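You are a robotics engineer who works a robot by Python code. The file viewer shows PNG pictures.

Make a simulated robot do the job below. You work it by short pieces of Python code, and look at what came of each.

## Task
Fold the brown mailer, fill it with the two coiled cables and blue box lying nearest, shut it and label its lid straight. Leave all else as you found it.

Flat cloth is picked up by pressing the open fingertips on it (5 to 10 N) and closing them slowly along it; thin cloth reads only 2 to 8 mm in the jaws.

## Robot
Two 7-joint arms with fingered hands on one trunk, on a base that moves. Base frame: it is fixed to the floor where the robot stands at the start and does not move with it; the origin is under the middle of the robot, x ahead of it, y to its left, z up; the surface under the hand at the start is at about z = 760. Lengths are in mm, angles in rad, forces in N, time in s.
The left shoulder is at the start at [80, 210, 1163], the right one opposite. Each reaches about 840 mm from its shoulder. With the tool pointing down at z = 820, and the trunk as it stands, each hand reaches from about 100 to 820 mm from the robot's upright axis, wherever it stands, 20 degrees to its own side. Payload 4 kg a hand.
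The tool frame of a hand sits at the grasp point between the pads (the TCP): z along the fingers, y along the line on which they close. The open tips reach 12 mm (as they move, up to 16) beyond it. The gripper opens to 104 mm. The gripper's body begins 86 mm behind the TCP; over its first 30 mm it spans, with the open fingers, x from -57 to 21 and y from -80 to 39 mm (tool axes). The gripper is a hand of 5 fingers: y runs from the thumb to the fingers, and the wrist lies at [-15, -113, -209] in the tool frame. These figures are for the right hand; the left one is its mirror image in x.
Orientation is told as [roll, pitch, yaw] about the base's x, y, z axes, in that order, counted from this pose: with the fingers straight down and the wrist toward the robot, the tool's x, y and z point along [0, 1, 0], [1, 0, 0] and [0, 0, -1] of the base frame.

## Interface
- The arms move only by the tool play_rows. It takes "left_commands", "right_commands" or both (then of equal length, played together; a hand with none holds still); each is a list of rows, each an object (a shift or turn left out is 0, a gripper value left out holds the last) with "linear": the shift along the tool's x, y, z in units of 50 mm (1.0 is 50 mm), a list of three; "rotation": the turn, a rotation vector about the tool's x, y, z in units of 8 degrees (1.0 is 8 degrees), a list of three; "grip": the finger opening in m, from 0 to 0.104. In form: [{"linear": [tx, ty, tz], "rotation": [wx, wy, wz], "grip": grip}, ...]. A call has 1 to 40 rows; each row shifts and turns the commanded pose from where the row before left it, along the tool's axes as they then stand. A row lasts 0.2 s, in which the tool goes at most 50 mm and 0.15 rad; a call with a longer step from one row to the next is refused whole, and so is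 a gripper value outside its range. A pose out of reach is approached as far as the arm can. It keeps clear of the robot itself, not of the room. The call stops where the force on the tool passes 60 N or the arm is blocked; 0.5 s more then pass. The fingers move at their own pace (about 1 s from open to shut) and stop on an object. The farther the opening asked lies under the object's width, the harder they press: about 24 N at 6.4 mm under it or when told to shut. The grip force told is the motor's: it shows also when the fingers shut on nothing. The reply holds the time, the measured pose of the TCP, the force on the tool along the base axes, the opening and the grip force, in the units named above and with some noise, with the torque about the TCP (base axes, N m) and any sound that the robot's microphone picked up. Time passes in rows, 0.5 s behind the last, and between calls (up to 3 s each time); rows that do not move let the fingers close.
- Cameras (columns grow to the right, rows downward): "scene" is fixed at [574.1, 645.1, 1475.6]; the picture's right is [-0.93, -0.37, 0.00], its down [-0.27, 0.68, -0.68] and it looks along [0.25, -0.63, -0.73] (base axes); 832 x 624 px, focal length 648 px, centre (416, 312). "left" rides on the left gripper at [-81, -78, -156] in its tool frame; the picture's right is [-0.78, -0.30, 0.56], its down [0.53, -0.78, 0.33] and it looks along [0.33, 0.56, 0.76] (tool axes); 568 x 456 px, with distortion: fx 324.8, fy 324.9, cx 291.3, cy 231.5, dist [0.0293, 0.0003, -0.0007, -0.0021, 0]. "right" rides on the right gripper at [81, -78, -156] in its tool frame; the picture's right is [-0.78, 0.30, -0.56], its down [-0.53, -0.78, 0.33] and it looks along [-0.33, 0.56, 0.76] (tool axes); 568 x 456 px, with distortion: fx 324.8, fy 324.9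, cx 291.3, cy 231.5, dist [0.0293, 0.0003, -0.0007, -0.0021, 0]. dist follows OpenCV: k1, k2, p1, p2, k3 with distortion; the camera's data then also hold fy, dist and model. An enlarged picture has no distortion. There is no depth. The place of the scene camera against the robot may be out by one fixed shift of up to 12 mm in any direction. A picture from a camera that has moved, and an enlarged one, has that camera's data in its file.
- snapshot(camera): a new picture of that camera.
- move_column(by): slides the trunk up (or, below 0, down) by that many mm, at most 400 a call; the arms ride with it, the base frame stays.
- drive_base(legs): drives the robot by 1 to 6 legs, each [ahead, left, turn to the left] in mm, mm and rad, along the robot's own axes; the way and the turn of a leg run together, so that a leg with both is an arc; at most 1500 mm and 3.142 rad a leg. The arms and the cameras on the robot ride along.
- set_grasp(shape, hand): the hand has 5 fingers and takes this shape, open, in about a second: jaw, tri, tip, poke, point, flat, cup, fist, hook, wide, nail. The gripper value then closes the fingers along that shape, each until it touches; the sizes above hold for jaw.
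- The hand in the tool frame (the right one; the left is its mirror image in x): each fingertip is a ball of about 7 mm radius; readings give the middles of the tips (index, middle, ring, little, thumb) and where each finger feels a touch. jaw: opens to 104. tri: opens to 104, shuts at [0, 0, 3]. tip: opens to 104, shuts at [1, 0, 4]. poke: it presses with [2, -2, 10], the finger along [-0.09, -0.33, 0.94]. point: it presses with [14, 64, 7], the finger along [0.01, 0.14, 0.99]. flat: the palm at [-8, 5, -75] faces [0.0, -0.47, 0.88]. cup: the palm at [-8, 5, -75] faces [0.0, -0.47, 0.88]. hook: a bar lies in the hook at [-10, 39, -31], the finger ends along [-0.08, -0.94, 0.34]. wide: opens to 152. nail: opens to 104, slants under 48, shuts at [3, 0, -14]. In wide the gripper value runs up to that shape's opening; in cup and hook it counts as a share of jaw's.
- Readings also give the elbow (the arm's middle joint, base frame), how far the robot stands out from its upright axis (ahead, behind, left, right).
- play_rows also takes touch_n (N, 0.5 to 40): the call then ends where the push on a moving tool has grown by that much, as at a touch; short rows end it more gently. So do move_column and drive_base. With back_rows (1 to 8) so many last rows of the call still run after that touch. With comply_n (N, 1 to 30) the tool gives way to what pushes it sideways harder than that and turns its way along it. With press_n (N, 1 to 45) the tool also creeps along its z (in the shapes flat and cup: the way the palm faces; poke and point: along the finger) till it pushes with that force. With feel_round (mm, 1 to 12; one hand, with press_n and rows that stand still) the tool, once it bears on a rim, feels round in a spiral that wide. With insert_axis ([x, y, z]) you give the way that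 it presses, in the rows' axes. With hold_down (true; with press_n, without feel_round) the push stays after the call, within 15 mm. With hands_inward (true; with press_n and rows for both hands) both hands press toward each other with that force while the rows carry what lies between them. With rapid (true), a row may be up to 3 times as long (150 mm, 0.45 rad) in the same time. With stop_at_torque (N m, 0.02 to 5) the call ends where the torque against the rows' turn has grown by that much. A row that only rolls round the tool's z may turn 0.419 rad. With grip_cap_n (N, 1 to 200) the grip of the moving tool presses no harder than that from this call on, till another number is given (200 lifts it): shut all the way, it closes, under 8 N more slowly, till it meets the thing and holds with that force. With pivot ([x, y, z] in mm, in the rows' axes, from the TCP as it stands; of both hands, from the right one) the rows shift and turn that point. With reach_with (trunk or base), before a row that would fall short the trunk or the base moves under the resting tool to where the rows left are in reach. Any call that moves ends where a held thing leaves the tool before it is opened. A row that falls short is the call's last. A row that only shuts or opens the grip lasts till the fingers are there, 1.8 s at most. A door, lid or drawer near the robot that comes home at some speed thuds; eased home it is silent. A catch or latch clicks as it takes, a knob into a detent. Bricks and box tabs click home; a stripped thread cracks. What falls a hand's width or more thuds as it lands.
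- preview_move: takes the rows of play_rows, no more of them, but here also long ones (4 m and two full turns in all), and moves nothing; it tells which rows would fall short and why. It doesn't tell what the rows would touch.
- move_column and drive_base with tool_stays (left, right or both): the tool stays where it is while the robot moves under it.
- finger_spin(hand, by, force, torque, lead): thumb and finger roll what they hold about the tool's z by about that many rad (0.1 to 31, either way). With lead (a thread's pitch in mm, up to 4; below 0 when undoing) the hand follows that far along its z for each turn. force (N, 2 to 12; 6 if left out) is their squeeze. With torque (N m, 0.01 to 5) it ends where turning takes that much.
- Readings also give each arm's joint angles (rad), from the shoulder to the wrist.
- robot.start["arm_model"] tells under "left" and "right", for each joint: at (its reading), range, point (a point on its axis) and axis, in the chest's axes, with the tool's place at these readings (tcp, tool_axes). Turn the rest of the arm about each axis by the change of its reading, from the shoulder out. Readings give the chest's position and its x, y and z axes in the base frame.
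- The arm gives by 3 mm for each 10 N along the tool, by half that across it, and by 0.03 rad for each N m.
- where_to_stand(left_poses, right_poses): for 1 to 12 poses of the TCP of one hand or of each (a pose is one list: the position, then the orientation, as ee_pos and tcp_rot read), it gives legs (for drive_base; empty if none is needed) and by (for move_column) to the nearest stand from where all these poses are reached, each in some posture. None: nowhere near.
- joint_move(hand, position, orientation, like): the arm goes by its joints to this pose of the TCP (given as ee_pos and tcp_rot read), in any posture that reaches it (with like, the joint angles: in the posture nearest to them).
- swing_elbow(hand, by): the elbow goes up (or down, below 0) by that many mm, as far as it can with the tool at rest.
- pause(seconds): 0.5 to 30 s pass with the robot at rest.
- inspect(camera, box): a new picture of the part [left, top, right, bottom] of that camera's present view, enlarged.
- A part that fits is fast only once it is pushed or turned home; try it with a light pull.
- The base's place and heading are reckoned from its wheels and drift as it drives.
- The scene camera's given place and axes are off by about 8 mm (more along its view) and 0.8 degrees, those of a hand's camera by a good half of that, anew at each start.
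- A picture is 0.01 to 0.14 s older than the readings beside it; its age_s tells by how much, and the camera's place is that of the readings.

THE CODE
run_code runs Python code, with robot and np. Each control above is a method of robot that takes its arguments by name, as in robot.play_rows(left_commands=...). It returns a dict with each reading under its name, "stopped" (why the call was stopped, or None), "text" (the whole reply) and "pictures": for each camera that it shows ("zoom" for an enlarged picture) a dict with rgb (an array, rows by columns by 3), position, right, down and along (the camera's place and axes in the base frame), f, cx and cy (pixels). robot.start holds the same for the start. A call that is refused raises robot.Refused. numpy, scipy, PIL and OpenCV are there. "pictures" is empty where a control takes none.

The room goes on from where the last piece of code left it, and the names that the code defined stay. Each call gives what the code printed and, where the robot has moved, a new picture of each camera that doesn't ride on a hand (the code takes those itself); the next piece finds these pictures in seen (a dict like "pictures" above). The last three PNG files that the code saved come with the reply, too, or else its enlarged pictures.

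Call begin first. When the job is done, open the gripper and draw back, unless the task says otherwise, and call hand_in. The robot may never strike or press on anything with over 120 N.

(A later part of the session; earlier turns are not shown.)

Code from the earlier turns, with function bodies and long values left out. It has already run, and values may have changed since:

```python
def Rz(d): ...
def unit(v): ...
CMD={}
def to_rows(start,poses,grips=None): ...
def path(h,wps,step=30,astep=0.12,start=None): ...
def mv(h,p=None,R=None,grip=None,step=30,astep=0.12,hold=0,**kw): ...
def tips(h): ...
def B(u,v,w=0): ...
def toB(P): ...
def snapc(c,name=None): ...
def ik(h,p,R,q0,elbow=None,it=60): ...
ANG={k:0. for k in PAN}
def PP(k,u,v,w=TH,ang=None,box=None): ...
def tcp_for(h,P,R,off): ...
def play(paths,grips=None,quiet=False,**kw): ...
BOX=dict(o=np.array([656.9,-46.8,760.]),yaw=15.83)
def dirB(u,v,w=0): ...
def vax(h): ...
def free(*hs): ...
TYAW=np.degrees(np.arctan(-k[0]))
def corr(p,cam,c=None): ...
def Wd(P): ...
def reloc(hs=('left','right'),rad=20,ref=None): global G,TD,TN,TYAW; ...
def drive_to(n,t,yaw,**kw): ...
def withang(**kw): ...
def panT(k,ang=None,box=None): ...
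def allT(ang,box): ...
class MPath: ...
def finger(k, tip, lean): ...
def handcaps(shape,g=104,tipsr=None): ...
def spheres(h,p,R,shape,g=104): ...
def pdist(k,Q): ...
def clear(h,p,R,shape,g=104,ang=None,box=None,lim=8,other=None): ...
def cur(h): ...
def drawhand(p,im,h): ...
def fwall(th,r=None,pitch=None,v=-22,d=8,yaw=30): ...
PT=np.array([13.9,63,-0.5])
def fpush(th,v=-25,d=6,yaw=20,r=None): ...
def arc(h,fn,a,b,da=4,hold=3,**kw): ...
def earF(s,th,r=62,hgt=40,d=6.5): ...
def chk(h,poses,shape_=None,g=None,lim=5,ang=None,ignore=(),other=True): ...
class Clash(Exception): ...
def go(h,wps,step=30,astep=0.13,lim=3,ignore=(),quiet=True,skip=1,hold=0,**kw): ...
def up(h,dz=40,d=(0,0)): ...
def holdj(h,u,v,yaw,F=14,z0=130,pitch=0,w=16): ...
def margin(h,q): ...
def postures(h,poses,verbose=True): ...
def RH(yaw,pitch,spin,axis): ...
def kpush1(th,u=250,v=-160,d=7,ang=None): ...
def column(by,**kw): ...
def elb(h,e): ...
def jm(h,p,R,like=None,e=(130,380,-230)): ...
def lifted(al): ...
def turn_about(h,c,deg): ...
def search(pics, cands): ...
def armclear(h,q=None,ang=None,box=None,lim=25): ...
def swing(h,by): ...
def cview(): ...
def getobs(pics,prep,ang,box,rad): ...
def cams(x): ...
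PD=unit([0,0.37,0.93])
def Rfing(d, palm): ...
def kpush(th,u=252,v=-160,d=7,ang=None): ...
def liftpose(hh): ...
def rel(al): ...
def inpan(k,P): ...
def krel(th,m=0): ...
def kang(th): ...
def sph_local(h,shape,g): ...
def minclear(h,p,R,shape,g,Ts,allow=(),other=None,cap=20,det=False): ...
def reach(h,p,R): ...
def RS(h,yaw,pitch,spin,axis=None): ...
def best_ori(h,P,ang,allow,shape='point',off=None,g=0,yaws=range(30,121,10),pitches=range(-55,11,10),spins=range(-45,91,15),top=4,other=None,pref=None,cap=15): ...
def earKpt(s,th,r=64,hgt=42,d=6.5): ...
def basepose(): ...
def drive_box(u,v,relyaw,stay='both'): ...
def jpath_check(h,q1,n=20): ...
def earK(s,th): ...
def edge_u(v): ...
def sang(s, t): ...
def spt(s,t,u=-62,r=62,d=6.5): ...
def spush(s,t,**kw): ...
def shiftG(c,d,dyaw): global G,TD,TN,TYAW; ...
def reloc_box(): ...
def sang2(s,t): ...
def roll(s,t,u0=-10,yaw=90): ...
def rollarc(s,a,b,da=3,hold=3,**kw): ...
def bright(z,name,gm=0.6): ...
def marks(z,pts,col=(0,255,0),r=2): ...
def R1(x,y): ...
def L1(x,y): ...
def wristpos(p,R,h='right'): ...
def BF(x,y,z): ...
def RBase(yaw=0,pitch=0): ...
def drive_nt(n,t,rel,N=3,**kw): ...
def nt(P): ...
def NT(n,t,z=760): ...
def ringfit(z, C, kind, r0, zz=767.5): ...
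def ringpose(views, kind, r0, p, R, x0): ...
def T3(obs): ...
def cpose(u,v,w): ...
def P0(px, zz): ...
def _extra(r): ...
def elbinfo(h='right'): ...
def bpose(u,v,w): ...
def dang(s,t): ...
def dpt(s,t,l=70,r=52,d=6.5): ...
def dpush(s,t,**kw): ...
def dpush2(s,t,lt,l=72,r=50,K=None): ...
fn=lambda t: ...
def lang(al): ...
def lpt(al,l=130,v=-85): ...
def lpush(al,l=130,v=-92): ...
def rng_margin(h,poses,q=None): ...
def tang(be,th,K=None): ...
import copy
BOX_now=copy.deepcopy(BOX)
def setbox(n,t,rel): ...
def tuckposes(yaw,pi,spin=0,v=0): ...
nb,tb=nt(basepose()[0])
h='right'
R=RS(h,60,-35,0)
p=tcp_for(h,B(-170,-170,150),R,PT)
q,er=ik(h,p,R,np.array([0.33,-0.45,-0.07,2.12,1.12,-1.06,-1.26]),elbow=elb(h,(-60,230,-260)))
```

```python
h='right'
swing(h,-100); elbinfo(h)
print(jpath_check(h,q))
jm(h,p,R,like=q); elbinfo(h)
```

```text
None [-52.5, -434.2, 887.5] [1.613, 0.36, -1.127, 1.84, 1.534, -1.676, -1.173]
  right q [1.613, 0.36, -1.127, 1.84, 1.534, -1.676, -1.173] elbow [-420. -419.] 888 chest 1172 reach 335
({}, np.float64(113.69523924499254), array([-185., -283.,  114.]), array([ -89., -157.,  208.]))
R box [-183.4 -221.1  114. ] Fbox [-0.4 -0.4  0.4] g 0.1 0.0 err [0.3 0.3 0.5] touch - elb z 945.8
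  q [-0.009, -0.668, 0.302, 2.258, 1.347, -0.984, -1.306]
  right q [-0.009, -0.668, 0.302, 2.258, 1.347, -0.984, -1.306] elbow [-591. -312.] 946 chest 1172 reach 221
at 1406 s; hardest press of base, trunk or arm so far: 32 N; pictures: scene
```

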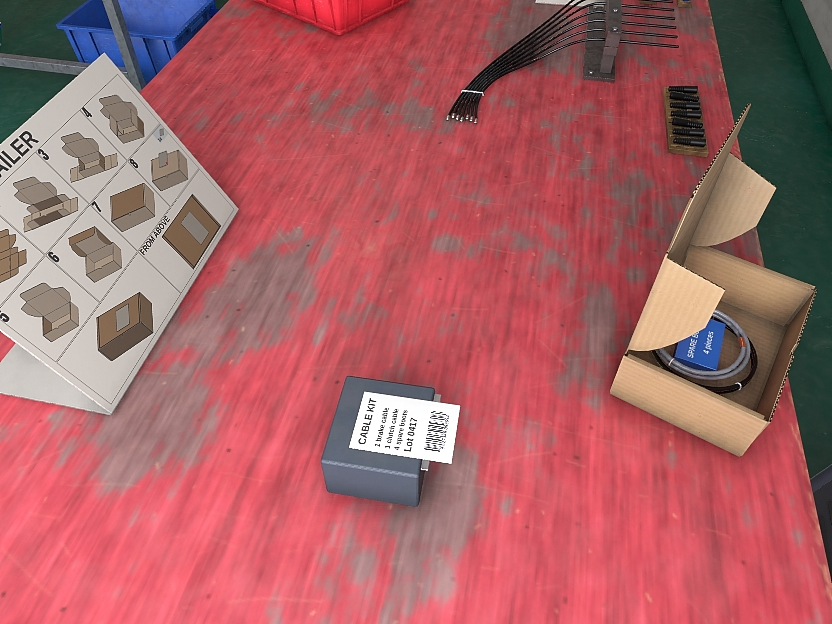

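```python
h='right'; R=RS(h,58,-35,0)
go(h,[(tcp_for(h,B(-125,-95,55),R,PT),R),(tcp_for(h,B(-104,-95,48),R,PT),R)],hold=1); elbinfo(h)
p,R=CMD[h]; d=Rz(8)@dirB(1,0,0)
play({h:path(h,[(p+d*52,R)],step=5)+[(p+d*52,R)]*2}); elbinfo(h)
def refind(du=(0,60),dy=(0,25),dv=(-20,20),n=(7,11,5),cams=('left','right')):
    o0=BOX['o'].copy(); y0=BOX['yaw']; Rr=Rz(y0)
    pics=[snapc('scene')]+[snapc(c) for c in cams if c!='right']
    c=[(dict(ANG),dict(BOX,o=o0+Rr@np.array([a,b,0]),yaw=y0+y)) for a in np.linspace(*du,n[0]) for y in np.linspace(*dy,n[1]) for b in np.linspace(*dv,n[2])]
    search(pics,c); print('coarse',BOX)
refind()
ps=look('x y yaw',c=B(20,0,80),half=230)
print(BOX, nt(BOX['o']), BOX['yaw']-TYAW)
```

```text
right q [-0.04, -0.374, 0.042, 1.812, 1.25, -0.686, -1.391] elbow [-521. -321.] 899 chest 1172 reach 340
R box [ -68.3 -139.1   11.3] Fbox [-0.8 -0.1  0.5] g 0.1 0.0 err [-0.5 -0.3 -0.2] touch i elb z 881.5
  right q [-0.03, -0.194, 0.079, 1.689, 1.203, -0.752, -1.335] elbow [-472. -323.] 882 chest 1172 reach 371
coarse {'o': array([445.81, -44.25, 760.  ]), 'yaw': np.float64(-2.3017212003571963), 'pitch': 0.0, 'roll': 0.0}
fit {'x': 448.6, 'y': -41.6, 'yaw': -3.2} n 848 med 0.64
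{'o': array([448.59, -41.63, 760.  ]), 'yaw': np.float64(-3.218094718182923), 'pitch': 0.0, 'roll': 0.0} [ 140.94 -117.41] -13.022606806807396
at 1411 s; hardest press of base, trunk or arm so far: 32 N; pictures: scene, a.png, b.png
```

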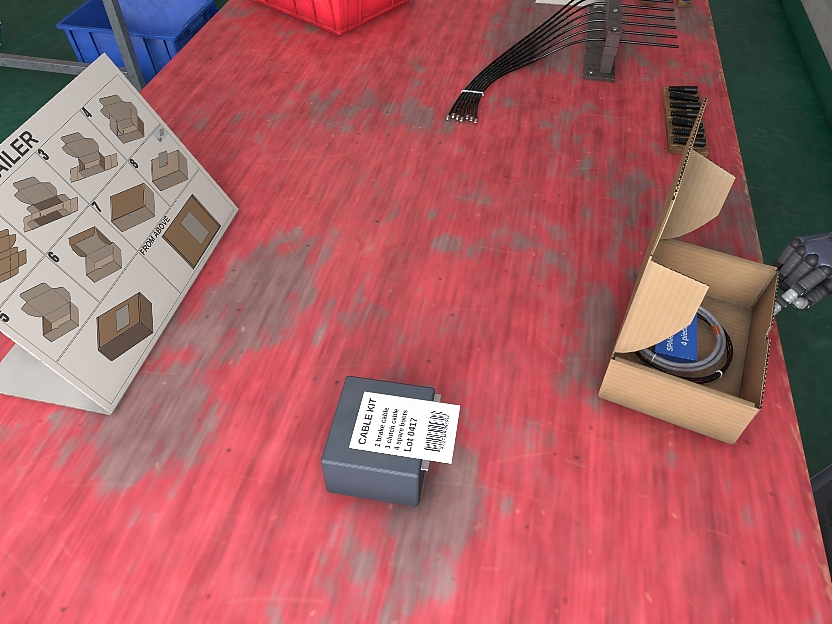

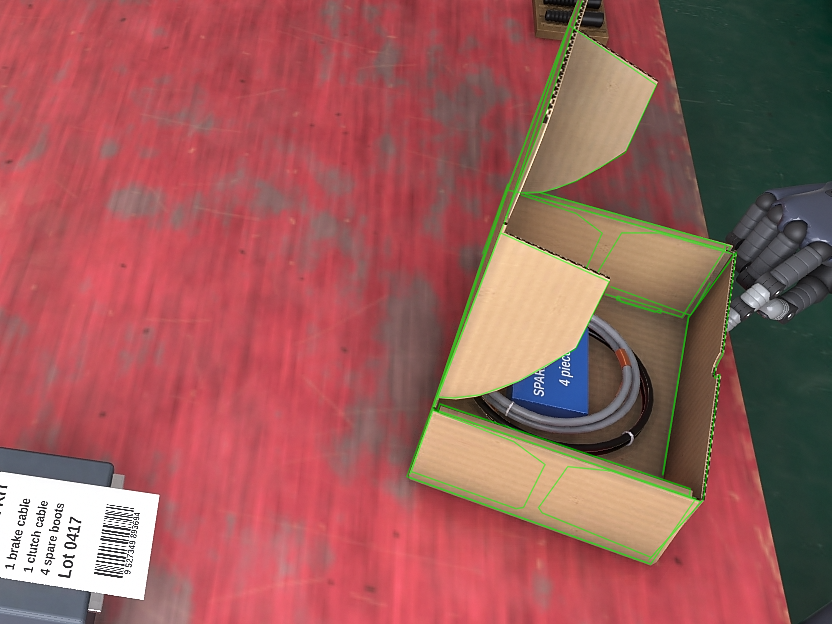

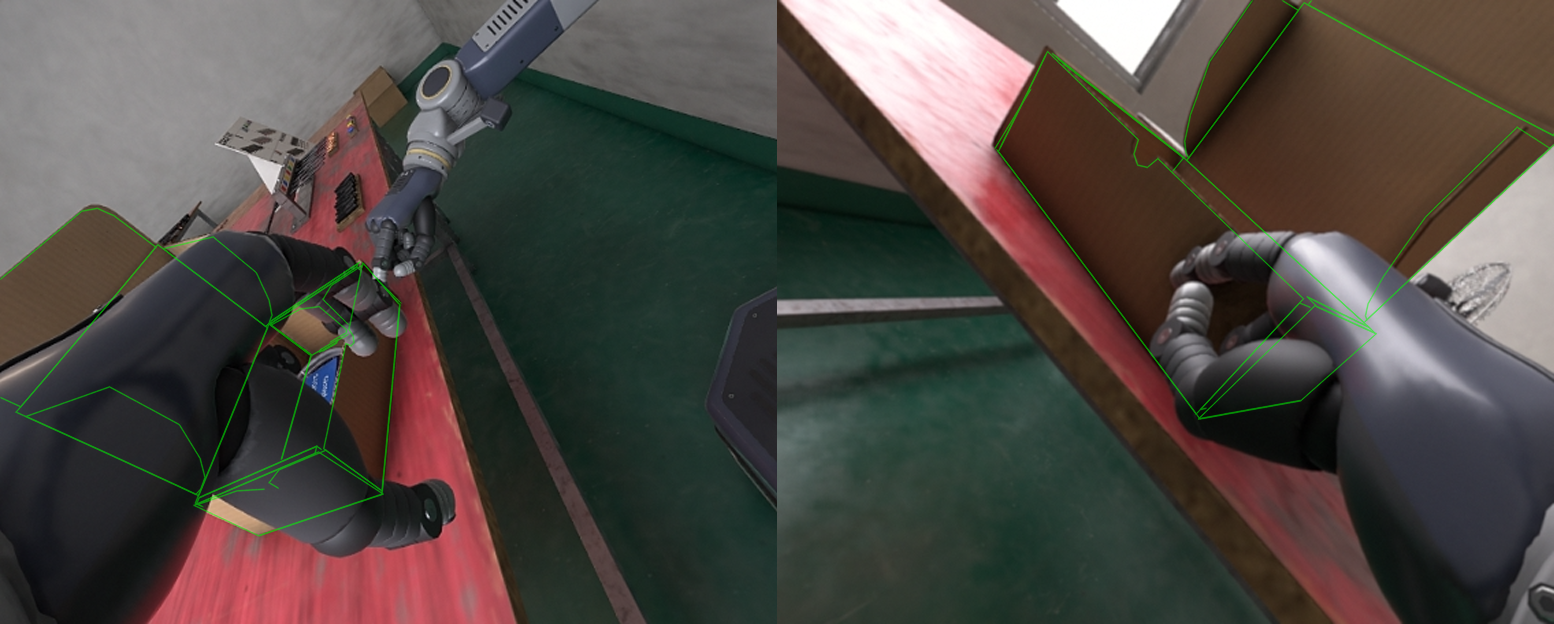

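```python
h='right'
p,R=CMD[h]; d=Rz(6)@dirB(1,0,0)
print(chk(h,[(p+d*52,R)],lim=15,ignore=('-F','-E','-S','-floor','-I','-P')))
play({h:path(h,[(p+d*52,R)],step=5)+[(p+d*52,R)]*2}); elbinfo(h)
p,R=CMD[h]; mv(h,p-d*20+[0,0,25],step=12,hold=1)
refind(du=(20,50),dy=(4,16),dv=(-10,15),n=(4,7,6))
ps=look('x y yaw K lid',c=B(20,0,80),half=230)
print(BOX, nt(BOX['o']), BOX['yaw']-TYAW, toB(basepose()[0]))
```

```text
{}
R box [ -71.  -119.4   12.1] Fbox [-0.3 -0.2  0.1] g 96.1 0.0 err [-1.5 -0.6  0.6] touch - elb z 871.2
  right q [-0.024, -0.023, 0.089, 1.55, 1.164, -0.777, -1.304] elbow [-420. -321.] 871 chest 1172 reach 403
R box [ -90.4 -120.7   37. ] Fbox [-0.3 -0.3  0.4] g 0.1 0.2 err [-1.   0.2  0.5] touch - elb z 873.1
coarse {'o': array([488.53, -43.87, 760.  ]), 'yaw': np.float64(6.781905281817076), 'pitch': 0.0, 'roll': 0.0}
fit {'x': 487.7, 'y': -39.7, 'yaw': 6.8, 'K': 88.6, 'lid': 2.5} n 838 med 0.57
{'o': array([487.68, -39.71, 760.  ]), 'yaw': np.float64(6.838708501508396), 'pitch': 0.0, 'roll': 0.0} [ 179.79 -122.18] -2.965803587116076 [-642.63  -22.43 -760.  ]
at 1415 s; hardest press of base, trunk or arm so far: 32 N; pictures: scene, a.png, b.png
```

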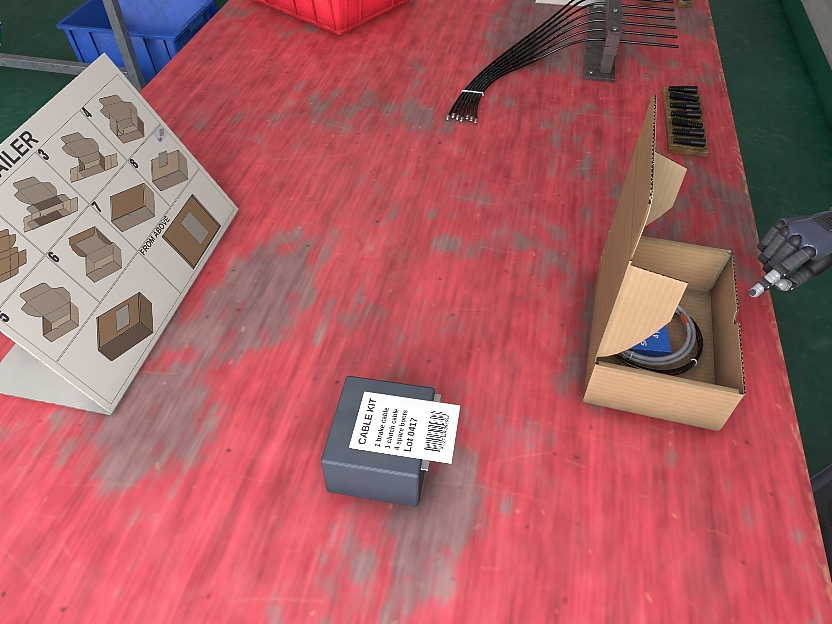

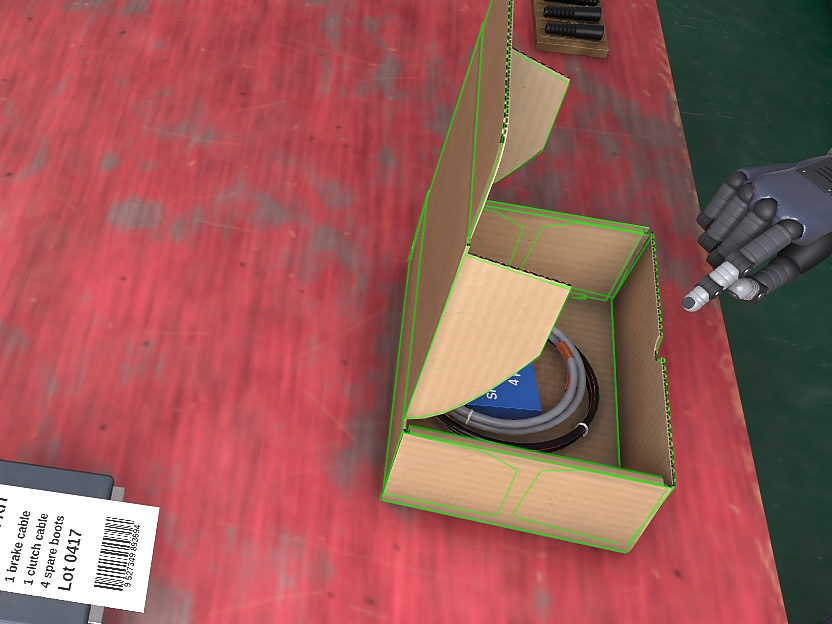

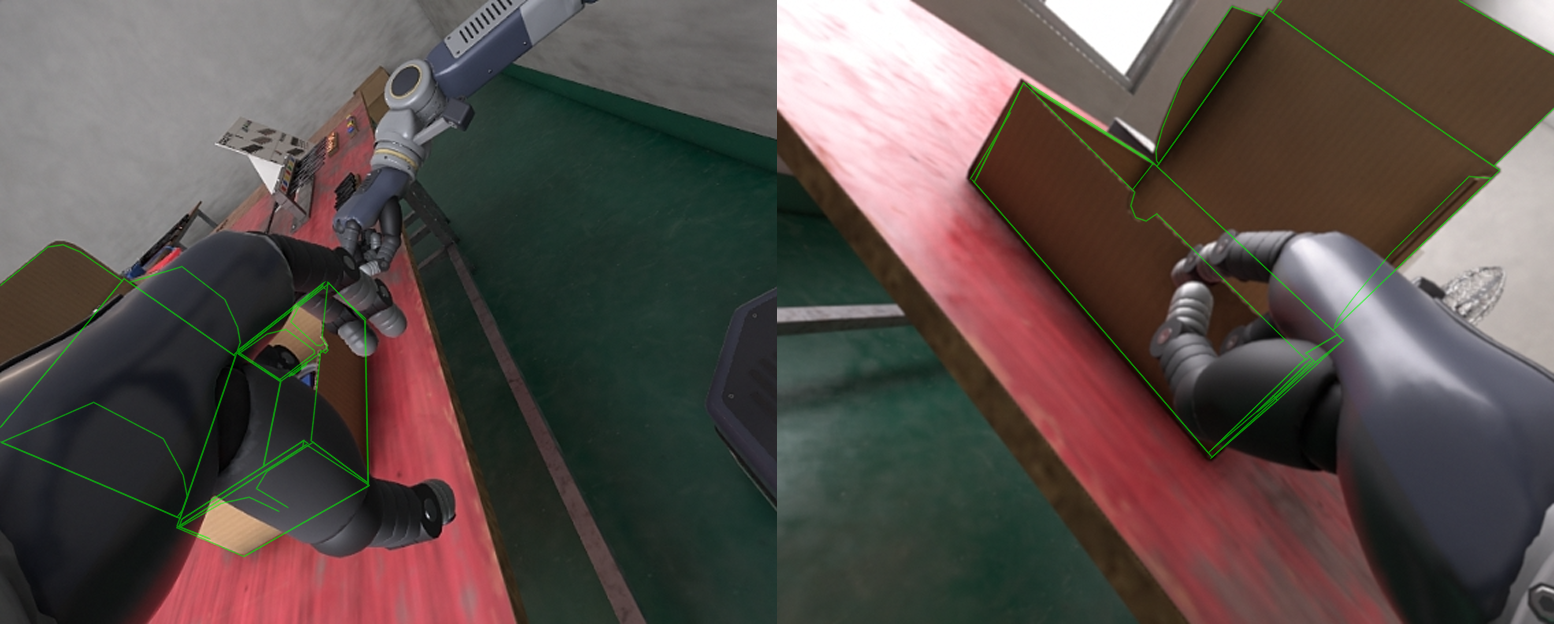

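```python
h='right'
p,R=CMD[h]; go(h,[(p+dirB(-25,0,60),R)],hold=1)
r=drive_box(-605,-50,0,stay=None)
reloc_box()
RT=lambda: RS('right',30,-35,0)
def edgepose(al,s=11,v=0,pen=0.0,R=None):
    R=RT() if R is None else R
    a=lang(al); d=R@unit(PD); e=dirB(0,1,0); n=unit(np.cross(d,e)); n=n if n[2]>0 else -n
    # tip over the edge, or on the face once the flap is flatter than the finger
    E=PP('T',398,v-s*(d@e),0,a); P1=E+(7.3-pen)*n+s*d
    du=d-(d@e)*e; P2=PP('T',398-s*np.linalg.norm(du),v,-(7.3-pen),a)
    slope=np.degrees(np.arctan2(-du[2],np.hypot(du[0],du[1])))
    P=P1 if al<90-slope else P2
    return tcp_for('right',P,R,PT),R
for al in (-6,0,10,30,50,60,75,88):
    p,R=edgepose(al); print(al,toB(p+R@PT).round(1),round(reach('right',p,R)),clear('right',p,R,'point',0,lang(al),lim=14,other=cur('left')))
P=[edgepose(al) for al in np.linspace(-6,88,12)]
postures('right',P)
elbinfo('right')
```

```text
base to table edge -427 rel table yaw -3
L box [-204.6  211.8  162.4] Fbox [0.7 0.1 0.3] g 62.5 0.0 err [ 41.3 -23.2  -0.8] touch - elb z 1052.1
R box [-135.7 -129.4   96.1] Fbox [ 0.8  1.1 -0.3] g 0.1 0.1 err [ 40.7 -24.   -0.4] touch - elb z 877.8
None [-603.  -45.] 0.1 [511.0, 270.0, 546.0, 288.0]
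scene shift [-3.72 -0.39  0.26] box [484.12 -40.07   7.06]
-6 [129.2  -0.  314.1] 448 {'iM-T': -4, 'iD-T': -3, 'lP-T': 1, 'mP-T': 1, 'rP-T': 1, 'mM-T': 2, 'lM-T': 2, 'rM-T': 2, 'tD-T': 13}
0 [102.1   0.  315.7] 422 {'iM-T': -4, 'iD-T': -3, 'lP-T': 1, 'mP-T': 1, 'rP-T': 1, 'mM-T': 2, 'lM-T': 2, 'rM-T': 2, 'tD-T': 13}
10 [ 57.2  -0.  312.6] 378 {'iM-T': -4, 'iD-T': -3, 'mP-T': 1, 'rP-T': 1, 'lP-T': 2, 'mM-T': 2, 'rM-T': 2, 'lM-T': 3, 'tD-T': 13}
30 [-20.1   0.  285.1] 309 {'iM-T': -3, 'iD-T': -2, 'lP-T': 2, 'mP-T': 2, 'rP-T': 2, 'mM-T': 3, 'lM-T': 3, 'rM-T': 3, 'tD-T': 14}
50 [-83.2   0.  232.8] 268 {'iM-T': -3, 'iD-T': -2, 'mP-T': 2, 'lP-T': 3, 'rP-T': 3, 'mM-T': 3, 'lM-T': 4, 'rM-T': 4}
60 [-107.1   -0.   200.8] 264 {'iM-T': -1, 'iD-T': -1, 'lP-T': 4, 'mP-T': 4, 'rP-T': 4, 'mM-T': 5, 'lM-T': 5, 'rM-T': 5}
75 [-131.8   -0.   147.2] 281 {'iD-T': -1, 'iM-T': 2, 'mP-T': 7, 'rP-T': 7, 'lP-T': 8, 'mM-T': 8, 'lM-T': 8, 'rM-T': 8}
88 [-141.4    0.    96.9] 313 {'iD-T': -1, 'iM-T': 5, 'mP-T': 10, 'rP-T': 10, 'lP-T': 11, 'mM-T': 11, 'lM-T': 11, 'rM-T': 11}
0.46 [-0.19  0.84 -0.05  1.33  0.37 -0.95 -0.28] 0.1 [ 284. -170. -214.] 873
0.46 [ 0.2   0.97 -0.74  1.33  0.55 -0.8   0.12] 0.1 [ 309. -271. -180.] 873
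0.26 [ 0.44  1.51 -1.59  1.33  0.62 -0.45  0.95] 0.1 [ 339. -356.  -18.] 954
0.26 [ 0.4   1.24 -1.24  1.33  0.65 -0.61  0.53] 0.1 [ 329. -337. -103.] 921
0.24 [ 0.44  1.39 -1.44  1.33  0.65 -0.52  0.75] 0.3 [ 336. -352.  -57.] 946
0.23 [ 0.38  1.8  -1.99  1.33  0.32 -0.31  1.69] 0.1 [ 340. -334.   76.] 1014
  right q [-0.023, -0.127, 0.089, 1.925, 0.962, -0.911, -0.984] elbow [-411. -349.] 878 chest 1173 reach 313
at 1418 s; hardest press of base, trunk or arm so far: 32 N; pictures: scene, 1635_zoom.png
```

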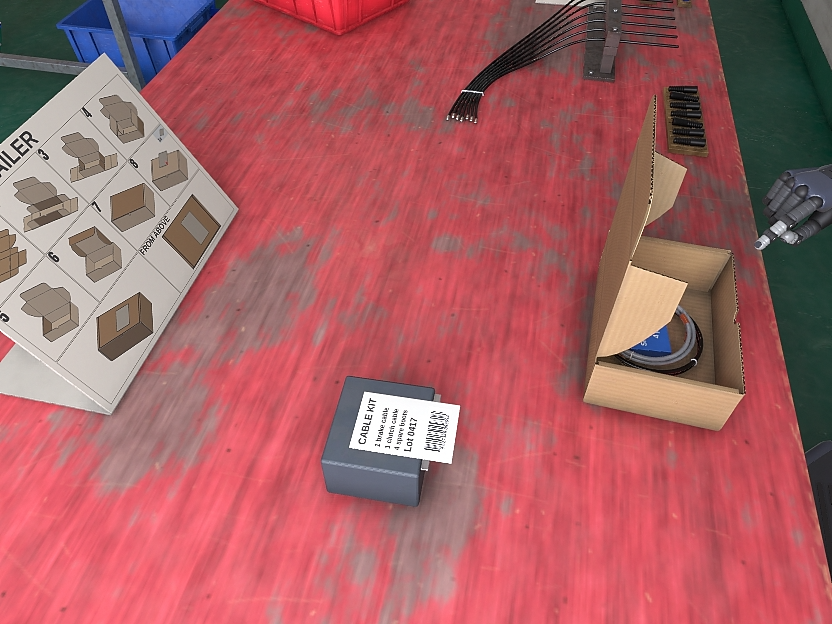

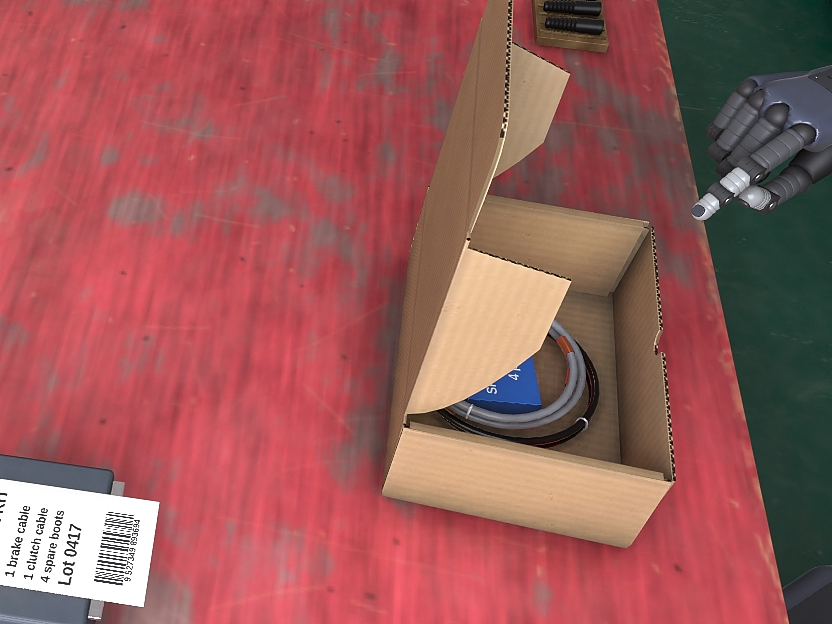

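```python
def tuckP(be,th,r,v=0,K=None):
    a=tang(be,th,K); return PP('T',326+r,v,-7,a),a
al_=[('iD','T'),('iM','T')]
for yaw in (0,10,20):
  for pi in (-25,-35,-45):
    for sp in (-20,0,20):
        R=RS('right',yaw,pi,sp); row=[]
        for al in (0,40,70):
            p,_=edgepose(al,R=R); c,w=minclear('right',p,R,'point',0,allT(lang(al),BOX),al_,det=True); row.append(f'{c:.0f}{w}')
        for be,th,r in [(0,0,60),(8,65,55),(25,100,52),(17,98,52)]:
            P,a=tuckP(be,th,r); p=tcp_for('right',P,R,PT); c,w=minclear('right',p,R,'point',0,allT(a,BOX),[('iD','T')],det=True); row.append(f'{c:.0f}{w}')
        print(yaw,pi,sp,row)
```

```text
0 -25 -20 ['15mP-T', '16mP-T', '20tD-T', '8iM-T', '15iM-T', '14iM-T', '-1iD-F']
0 -25 0 ['15tD-T', '16tD-T', '20tD-T', '7iM-T', '15iM-T', '14iM-T', '-1iD-F']
0 -25 20 ['14tD-T', '15tD-T', '19tD-T', '8iM-T', '15iM-T', '14iM-T', '-1iD-F']
0 -35 -20 ['15mP-T', '15mP-T', '18tD-T', '5iM-T', '15iM-T', '15iM-T', '-1iD-F']
0 -35 0 ['15tD-T', '16tD-T', '18tD-T', '5iM-T', '15iM-T', '15iM-T', '-1iD-F']
0 -35 20 ['14tD-T', '15tD-T', '17tD-T', '5iM-T', '15iM-T', '15iM-T', '-1iD-F']
0 -45 -20 ['14mP-T', '15mP-T', '16mP-T', '3iM-T', '14iM-T', '15iM-T', '-1iD-F']
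0 -45 0 ['15tD-T', '16tD-T', '17tD-T', '3iM-T', '14iM-T', '15iM-T', '-1iD-F']
0 -45 20 ['14tD-T', '15tD-T', '16tD-T', '3iM-T', '14iM-T', '15iM-T', '-1iD-F']
10 -25 -20 ['11mP-T', '12mP-T', '18mP-T', '8iM-T', '15iM-T', '14iM-T', '-1iD-F']
10 -25 0 ['12mP-T', '13mP-T', '17mP-T', '7iM-T', '15iM-T', '14iM-T', '-1iD-F']
10 -25 20 ['16mP-T', '16mP-T', '19mP-T', '8iM-T', '15iM-T', '14iM-T', '-1iD-F']
10 -35 -20 ['10mP-T', '11mP-T', '15mP-T', '5iM-T', '14iM-T', '14iM-T', '-1iD-F']
10 -35 0 ['12mP-T', '13mP-T', '15mP-T', '5iM-T', '15iM-T', '15iM-T', '-1iD-F']
10 -35 20 ['16mP-T', '16mP-T', '18mP-T', '5iM-T', '15iM-T', '15iM-T', '-1iD-F']
10 -45 -20 ['10mP-T', '11mP-T', '12mP-T', '3iM-T', '14iM-T', '15iM-T', '-1iD-F']
10 -45 0 ['12mP-T', '12mP-T', '13mP-T', '3iM-T', '14iM-T', '15iM-T', '-1iD-F']
10 -45 20 ['15mP-T', '16mP-T', '17mP-T', '3iM-T', '14iM-T', '15iM-T', '-1iD-F']
20 -25 -20 ['8mP-T', '9mP-T', '15mP-T', '7iM-T', '14iM-T', '13iM-T', '-1iD-F']
20 -25 0 ['8mP-T', '9mP-T', '14mP-T', '7iM-T', '14iM-T', '13iM-T', '-1iD-F']
20 -25 20 ['12mP-T', '12mP-T', '16mP-T', '8iM-T', '15iM-T', '14iM-T', '-1iD-F']
20 -35 -20 ['6mP-T', '7mP-T', '11mP-T', '5iM-T', '14iM-T', '14iM-T', '-1iD-F']
20 -35 0 ['7mP-T', '8mP-T', '10mP-T', '5iM-T', '14iM-T', '14iM-T', '-1iD-F']
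20 -35 20 ['11mP-T', '12mP-T', '14mP-T', '5iM-T', '14iM-T', '14iM-T', '-1iD-F']
20 -45 -20 ['5mP-T', '6mP-T', '7mP-T', '2iM-T', '13iM-T', '14iM-T', '-1iD-F']
20 -45 0 ['6mP-T', '7mP-T', '8mP-T', '2iM-T', '13iM-T', '14iM-T', '-1iD-F']
20 -45 20 ['11mP-T', '12mP-T', '12mP-T', '3iM-T', '14iM-T', '14iM-T', '-1iD-F']
at 1418 s; hardest press of base, trunk or arm so far: 32 N; pictures: none, as the robot has not moved
```

```python
h='right'
RT=lambda: RS('right',15,-33,15)
p0,R=edgepose(-5)
go(h,[(tcp_for(h,B(-110,-30,220),R,PT),R),(tcp_for(h,B(20,0,350),R,PT),R),(p0+[0,0,22],R)],hold=2); free(h); elbinfo(h)
P=[edgepose(al) for al in np.linspace(-5,88,24)]
print(robot.preview_move(right_commands=to_rows(CMD[h],P))['text'][:200])
print(rng_margin(h,P))
ps=look('x y yaw lid',c=B(40,0,200),half=230)
print(toB(tips('right')[0]))
```

```text
right q [-0.161, 0.901, -0.428, 1.431, -0.115, -1.126, 0.674] elbow [-128. -335.] 969 chest 1172 reach 431
every row is in reach
right fingertips at the last pose, as now bent (base frame): [[344.0, -55.0, 858.0], [263.0, -100.0, 864.0], [261.0, -117.0, 864.0], [262.0, -129.0, 865.0], [303.0, -62.0, 865.0]
(np.float64(0.52), np.float64(0.0), 872, array([-0.21, -0.24, -0.62,  1.86, -1.04, -0.75,  1.22]))
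fit {'x': 484.0, 'y': -39.6, 'yaw': 7.0, 'lid': 2.4} n 737 med 0.54
[124.76  -2.06 335.68]
at 1422 s; hardest press of base, trunk or arm so far: 32 N; pictures: scene, a.png, b.png
```

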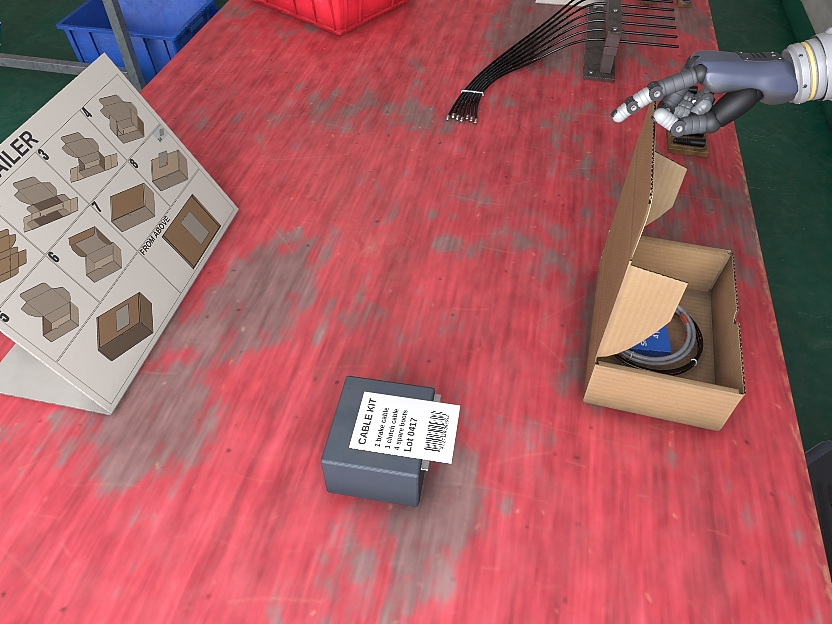

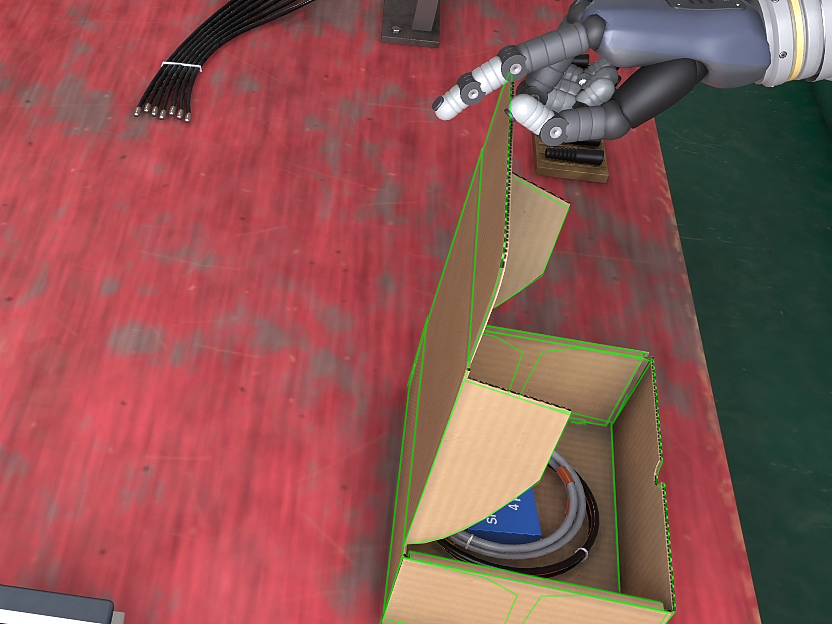

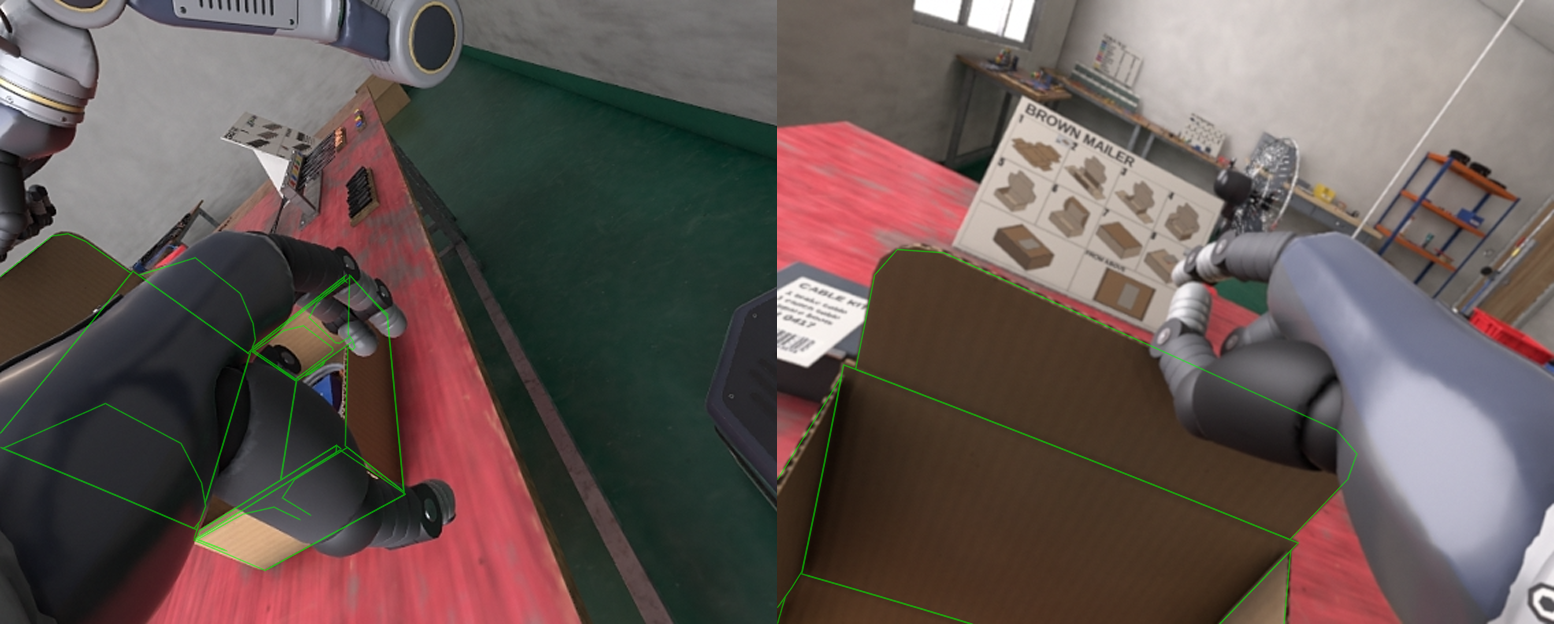

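```python
h='right'
p0,R=edgepose(0.5)
mv(h,p0+[0,0,22],R,step=10,hold=1,quiet=True)
mv(h,p0+[0,0,3],R,step=5,hold=2)
arc(h,lambda a:edgepose(a,pen=0.5),0.5,14,da=1.5,hold=4)
ANG.update(lang(14))
ps=look('x y yaw lid T',c=B(20,0,170),half=230)
```

```text
R box [ 49.4  -9.9 284.1] Fbox [0.1 0.1 0.2] g 0.1 0.2 err [0.8 2.3 1.6] touch - elb z 956.8
R box [-11.2 -10.8 274.5] Fbox [ 0.4 -0.6  1. ] g 0.1 0.0 err [-0.6  1.3  1.9] touch i elb z 930.8
fit {'x': 484.0, 'y': -39.4, 'yaw': 7.1, 'lid': 12.9, 'T': 4.0} n 872 med 0.63
at 1428 s; hardest press of base, trunk or arm so far: 32 N; pictures: scene, a.png, b.png
```

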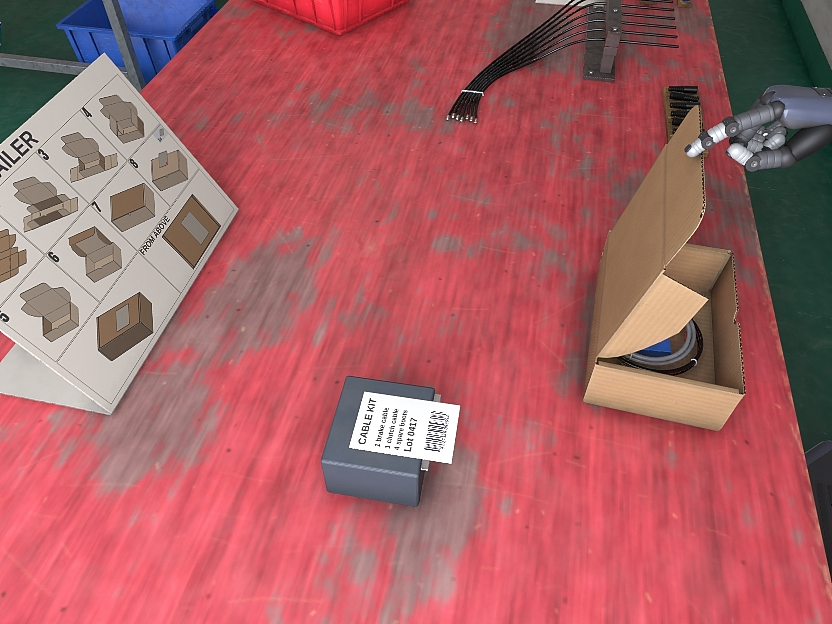

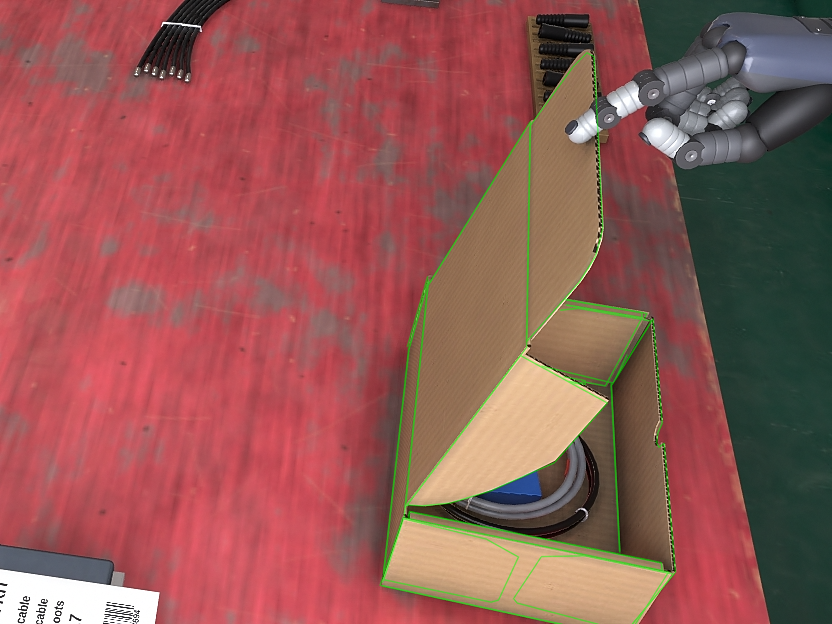

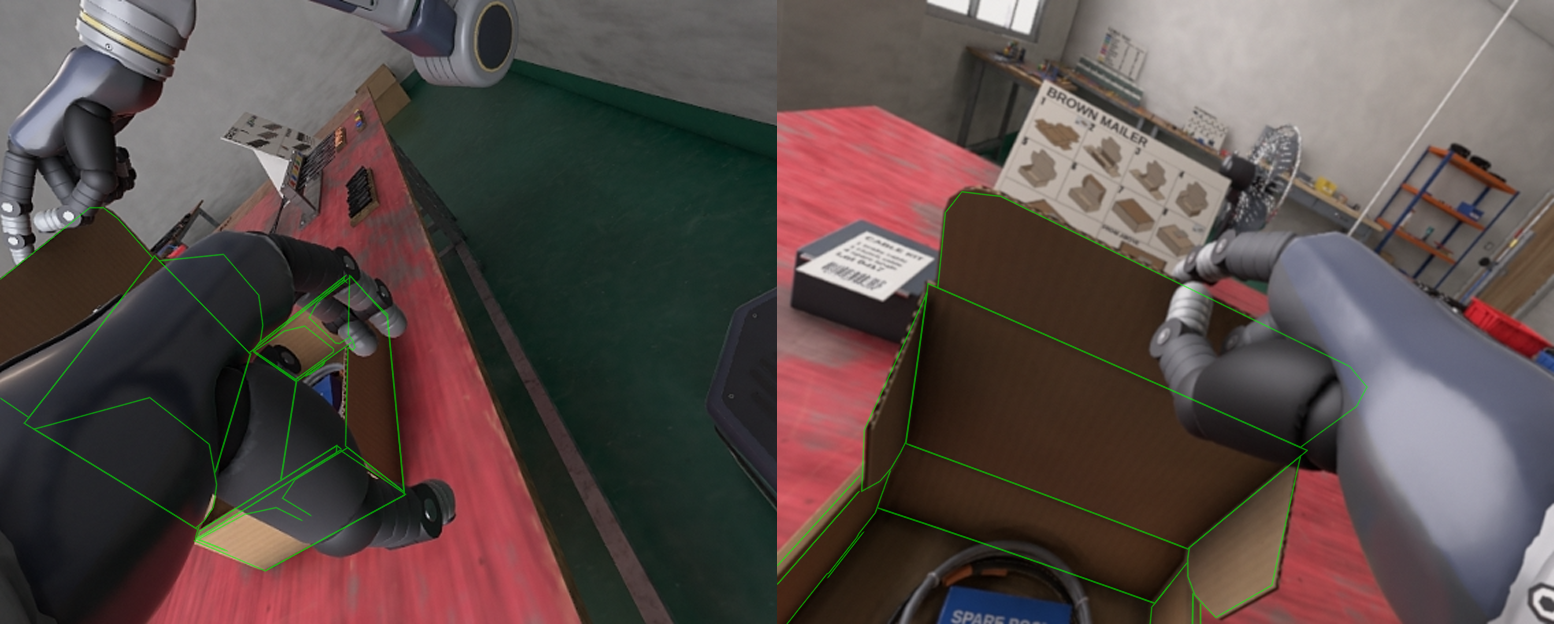

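```python
h='right'
arc(h,lambda a:edgepose(a,pen=1.0),14,34,da=1.5,hold=4)
ANG.update(lang(32)); ANG['T']=5
ps=look('x y yaw lid T Dl Dr',c=B(0,0,140),half=210)
```

```text
R box [-90.7 -10.7 238.4] Fbox [ 0.4 -0.4  1. ] g 0.1 0.0 err [-0.5  1.4  1.9] touch i elb z 892.6
fit {'x': 483.5, 'y': -39.8, 'yaw': 6.9, 'lid': 34.2, 'T': 1.9, 'Dl': 102.8, 'Dr': 95.8} n 819 med 0.65
at 1432 s; hardest press of base, trunk or arm so far: 32 N; pictures: scene, a.png, b.png
```

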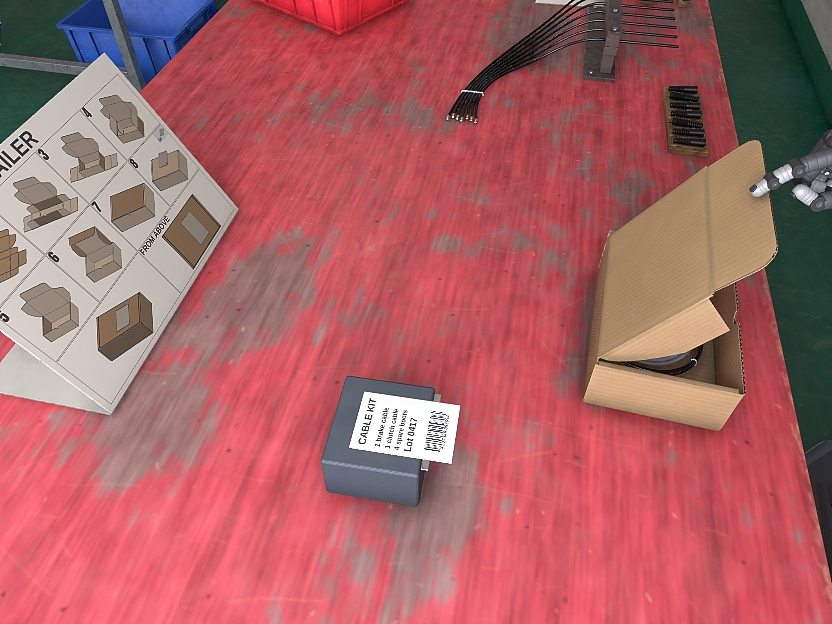

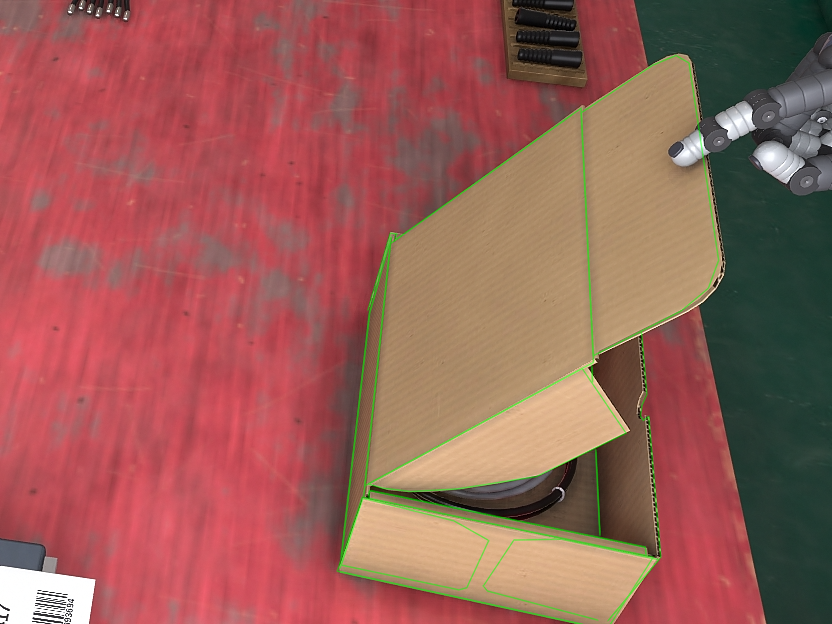

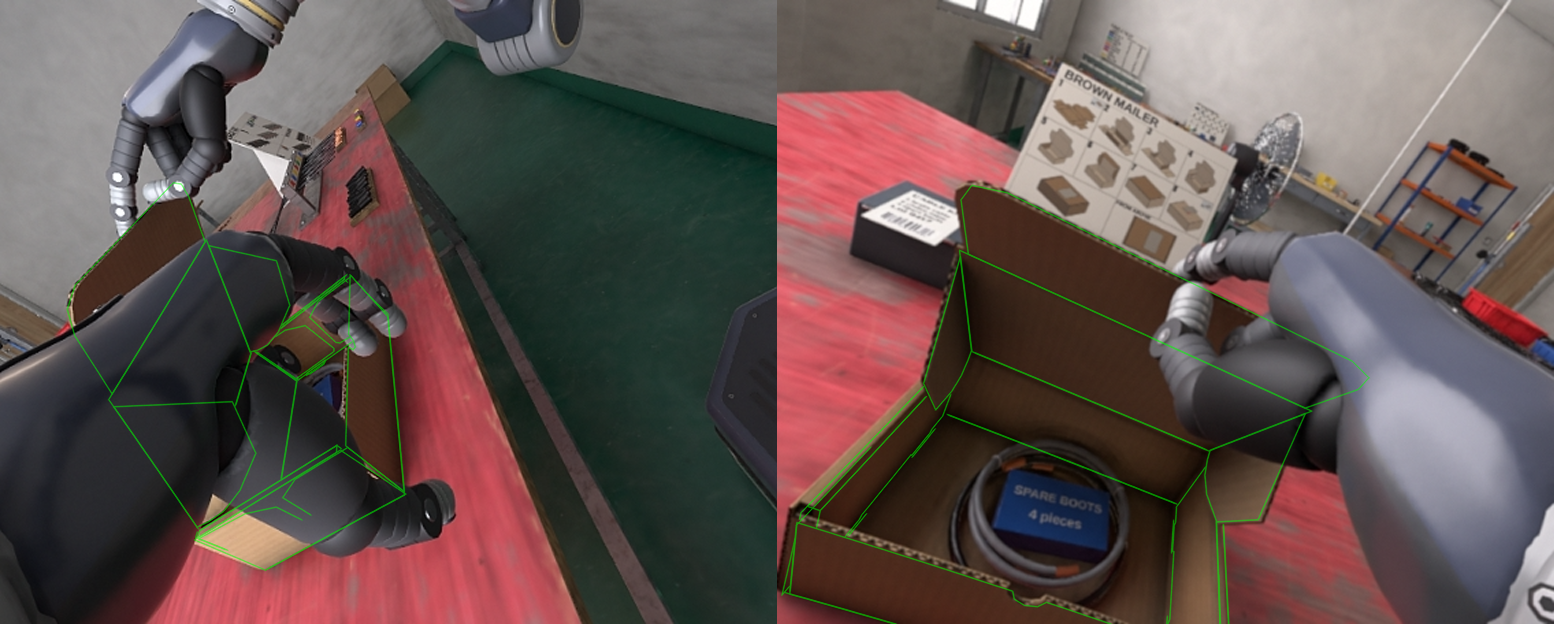

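```python
h='right'
arc(h,lambda a:edgepose(a,pen=1.0),34,66,da=1.5,hold=4); elbinfo(h)
ANG.update(lang(64.5)); ANG['T']=4
ps=look('x y yaw lid T',c=B(-20,0,110),half=190)
```

```text
R box [-171.4   -9.2  142.5] Fbox [ 1.2 -0.5  0.7] g 96.3 0.0 err [-0.2  3.   1.3] touch i elb z 872.3
  right q [-0.241, -0.033, -0.66, 2.03, -0.801, -1.049, 0.976] elbow [-381. -371.] 872 chest 1170 reach 284
fit {'x': 483.5, 'y': -39.5, 'yaw': 7.0, 'lid': 65.3, 'T': 4.1} n 707 med 0.63
at 1437 s; hardest press of base, trunk or arm so far: 32 N; pictures: scene, a.png, b.png
```

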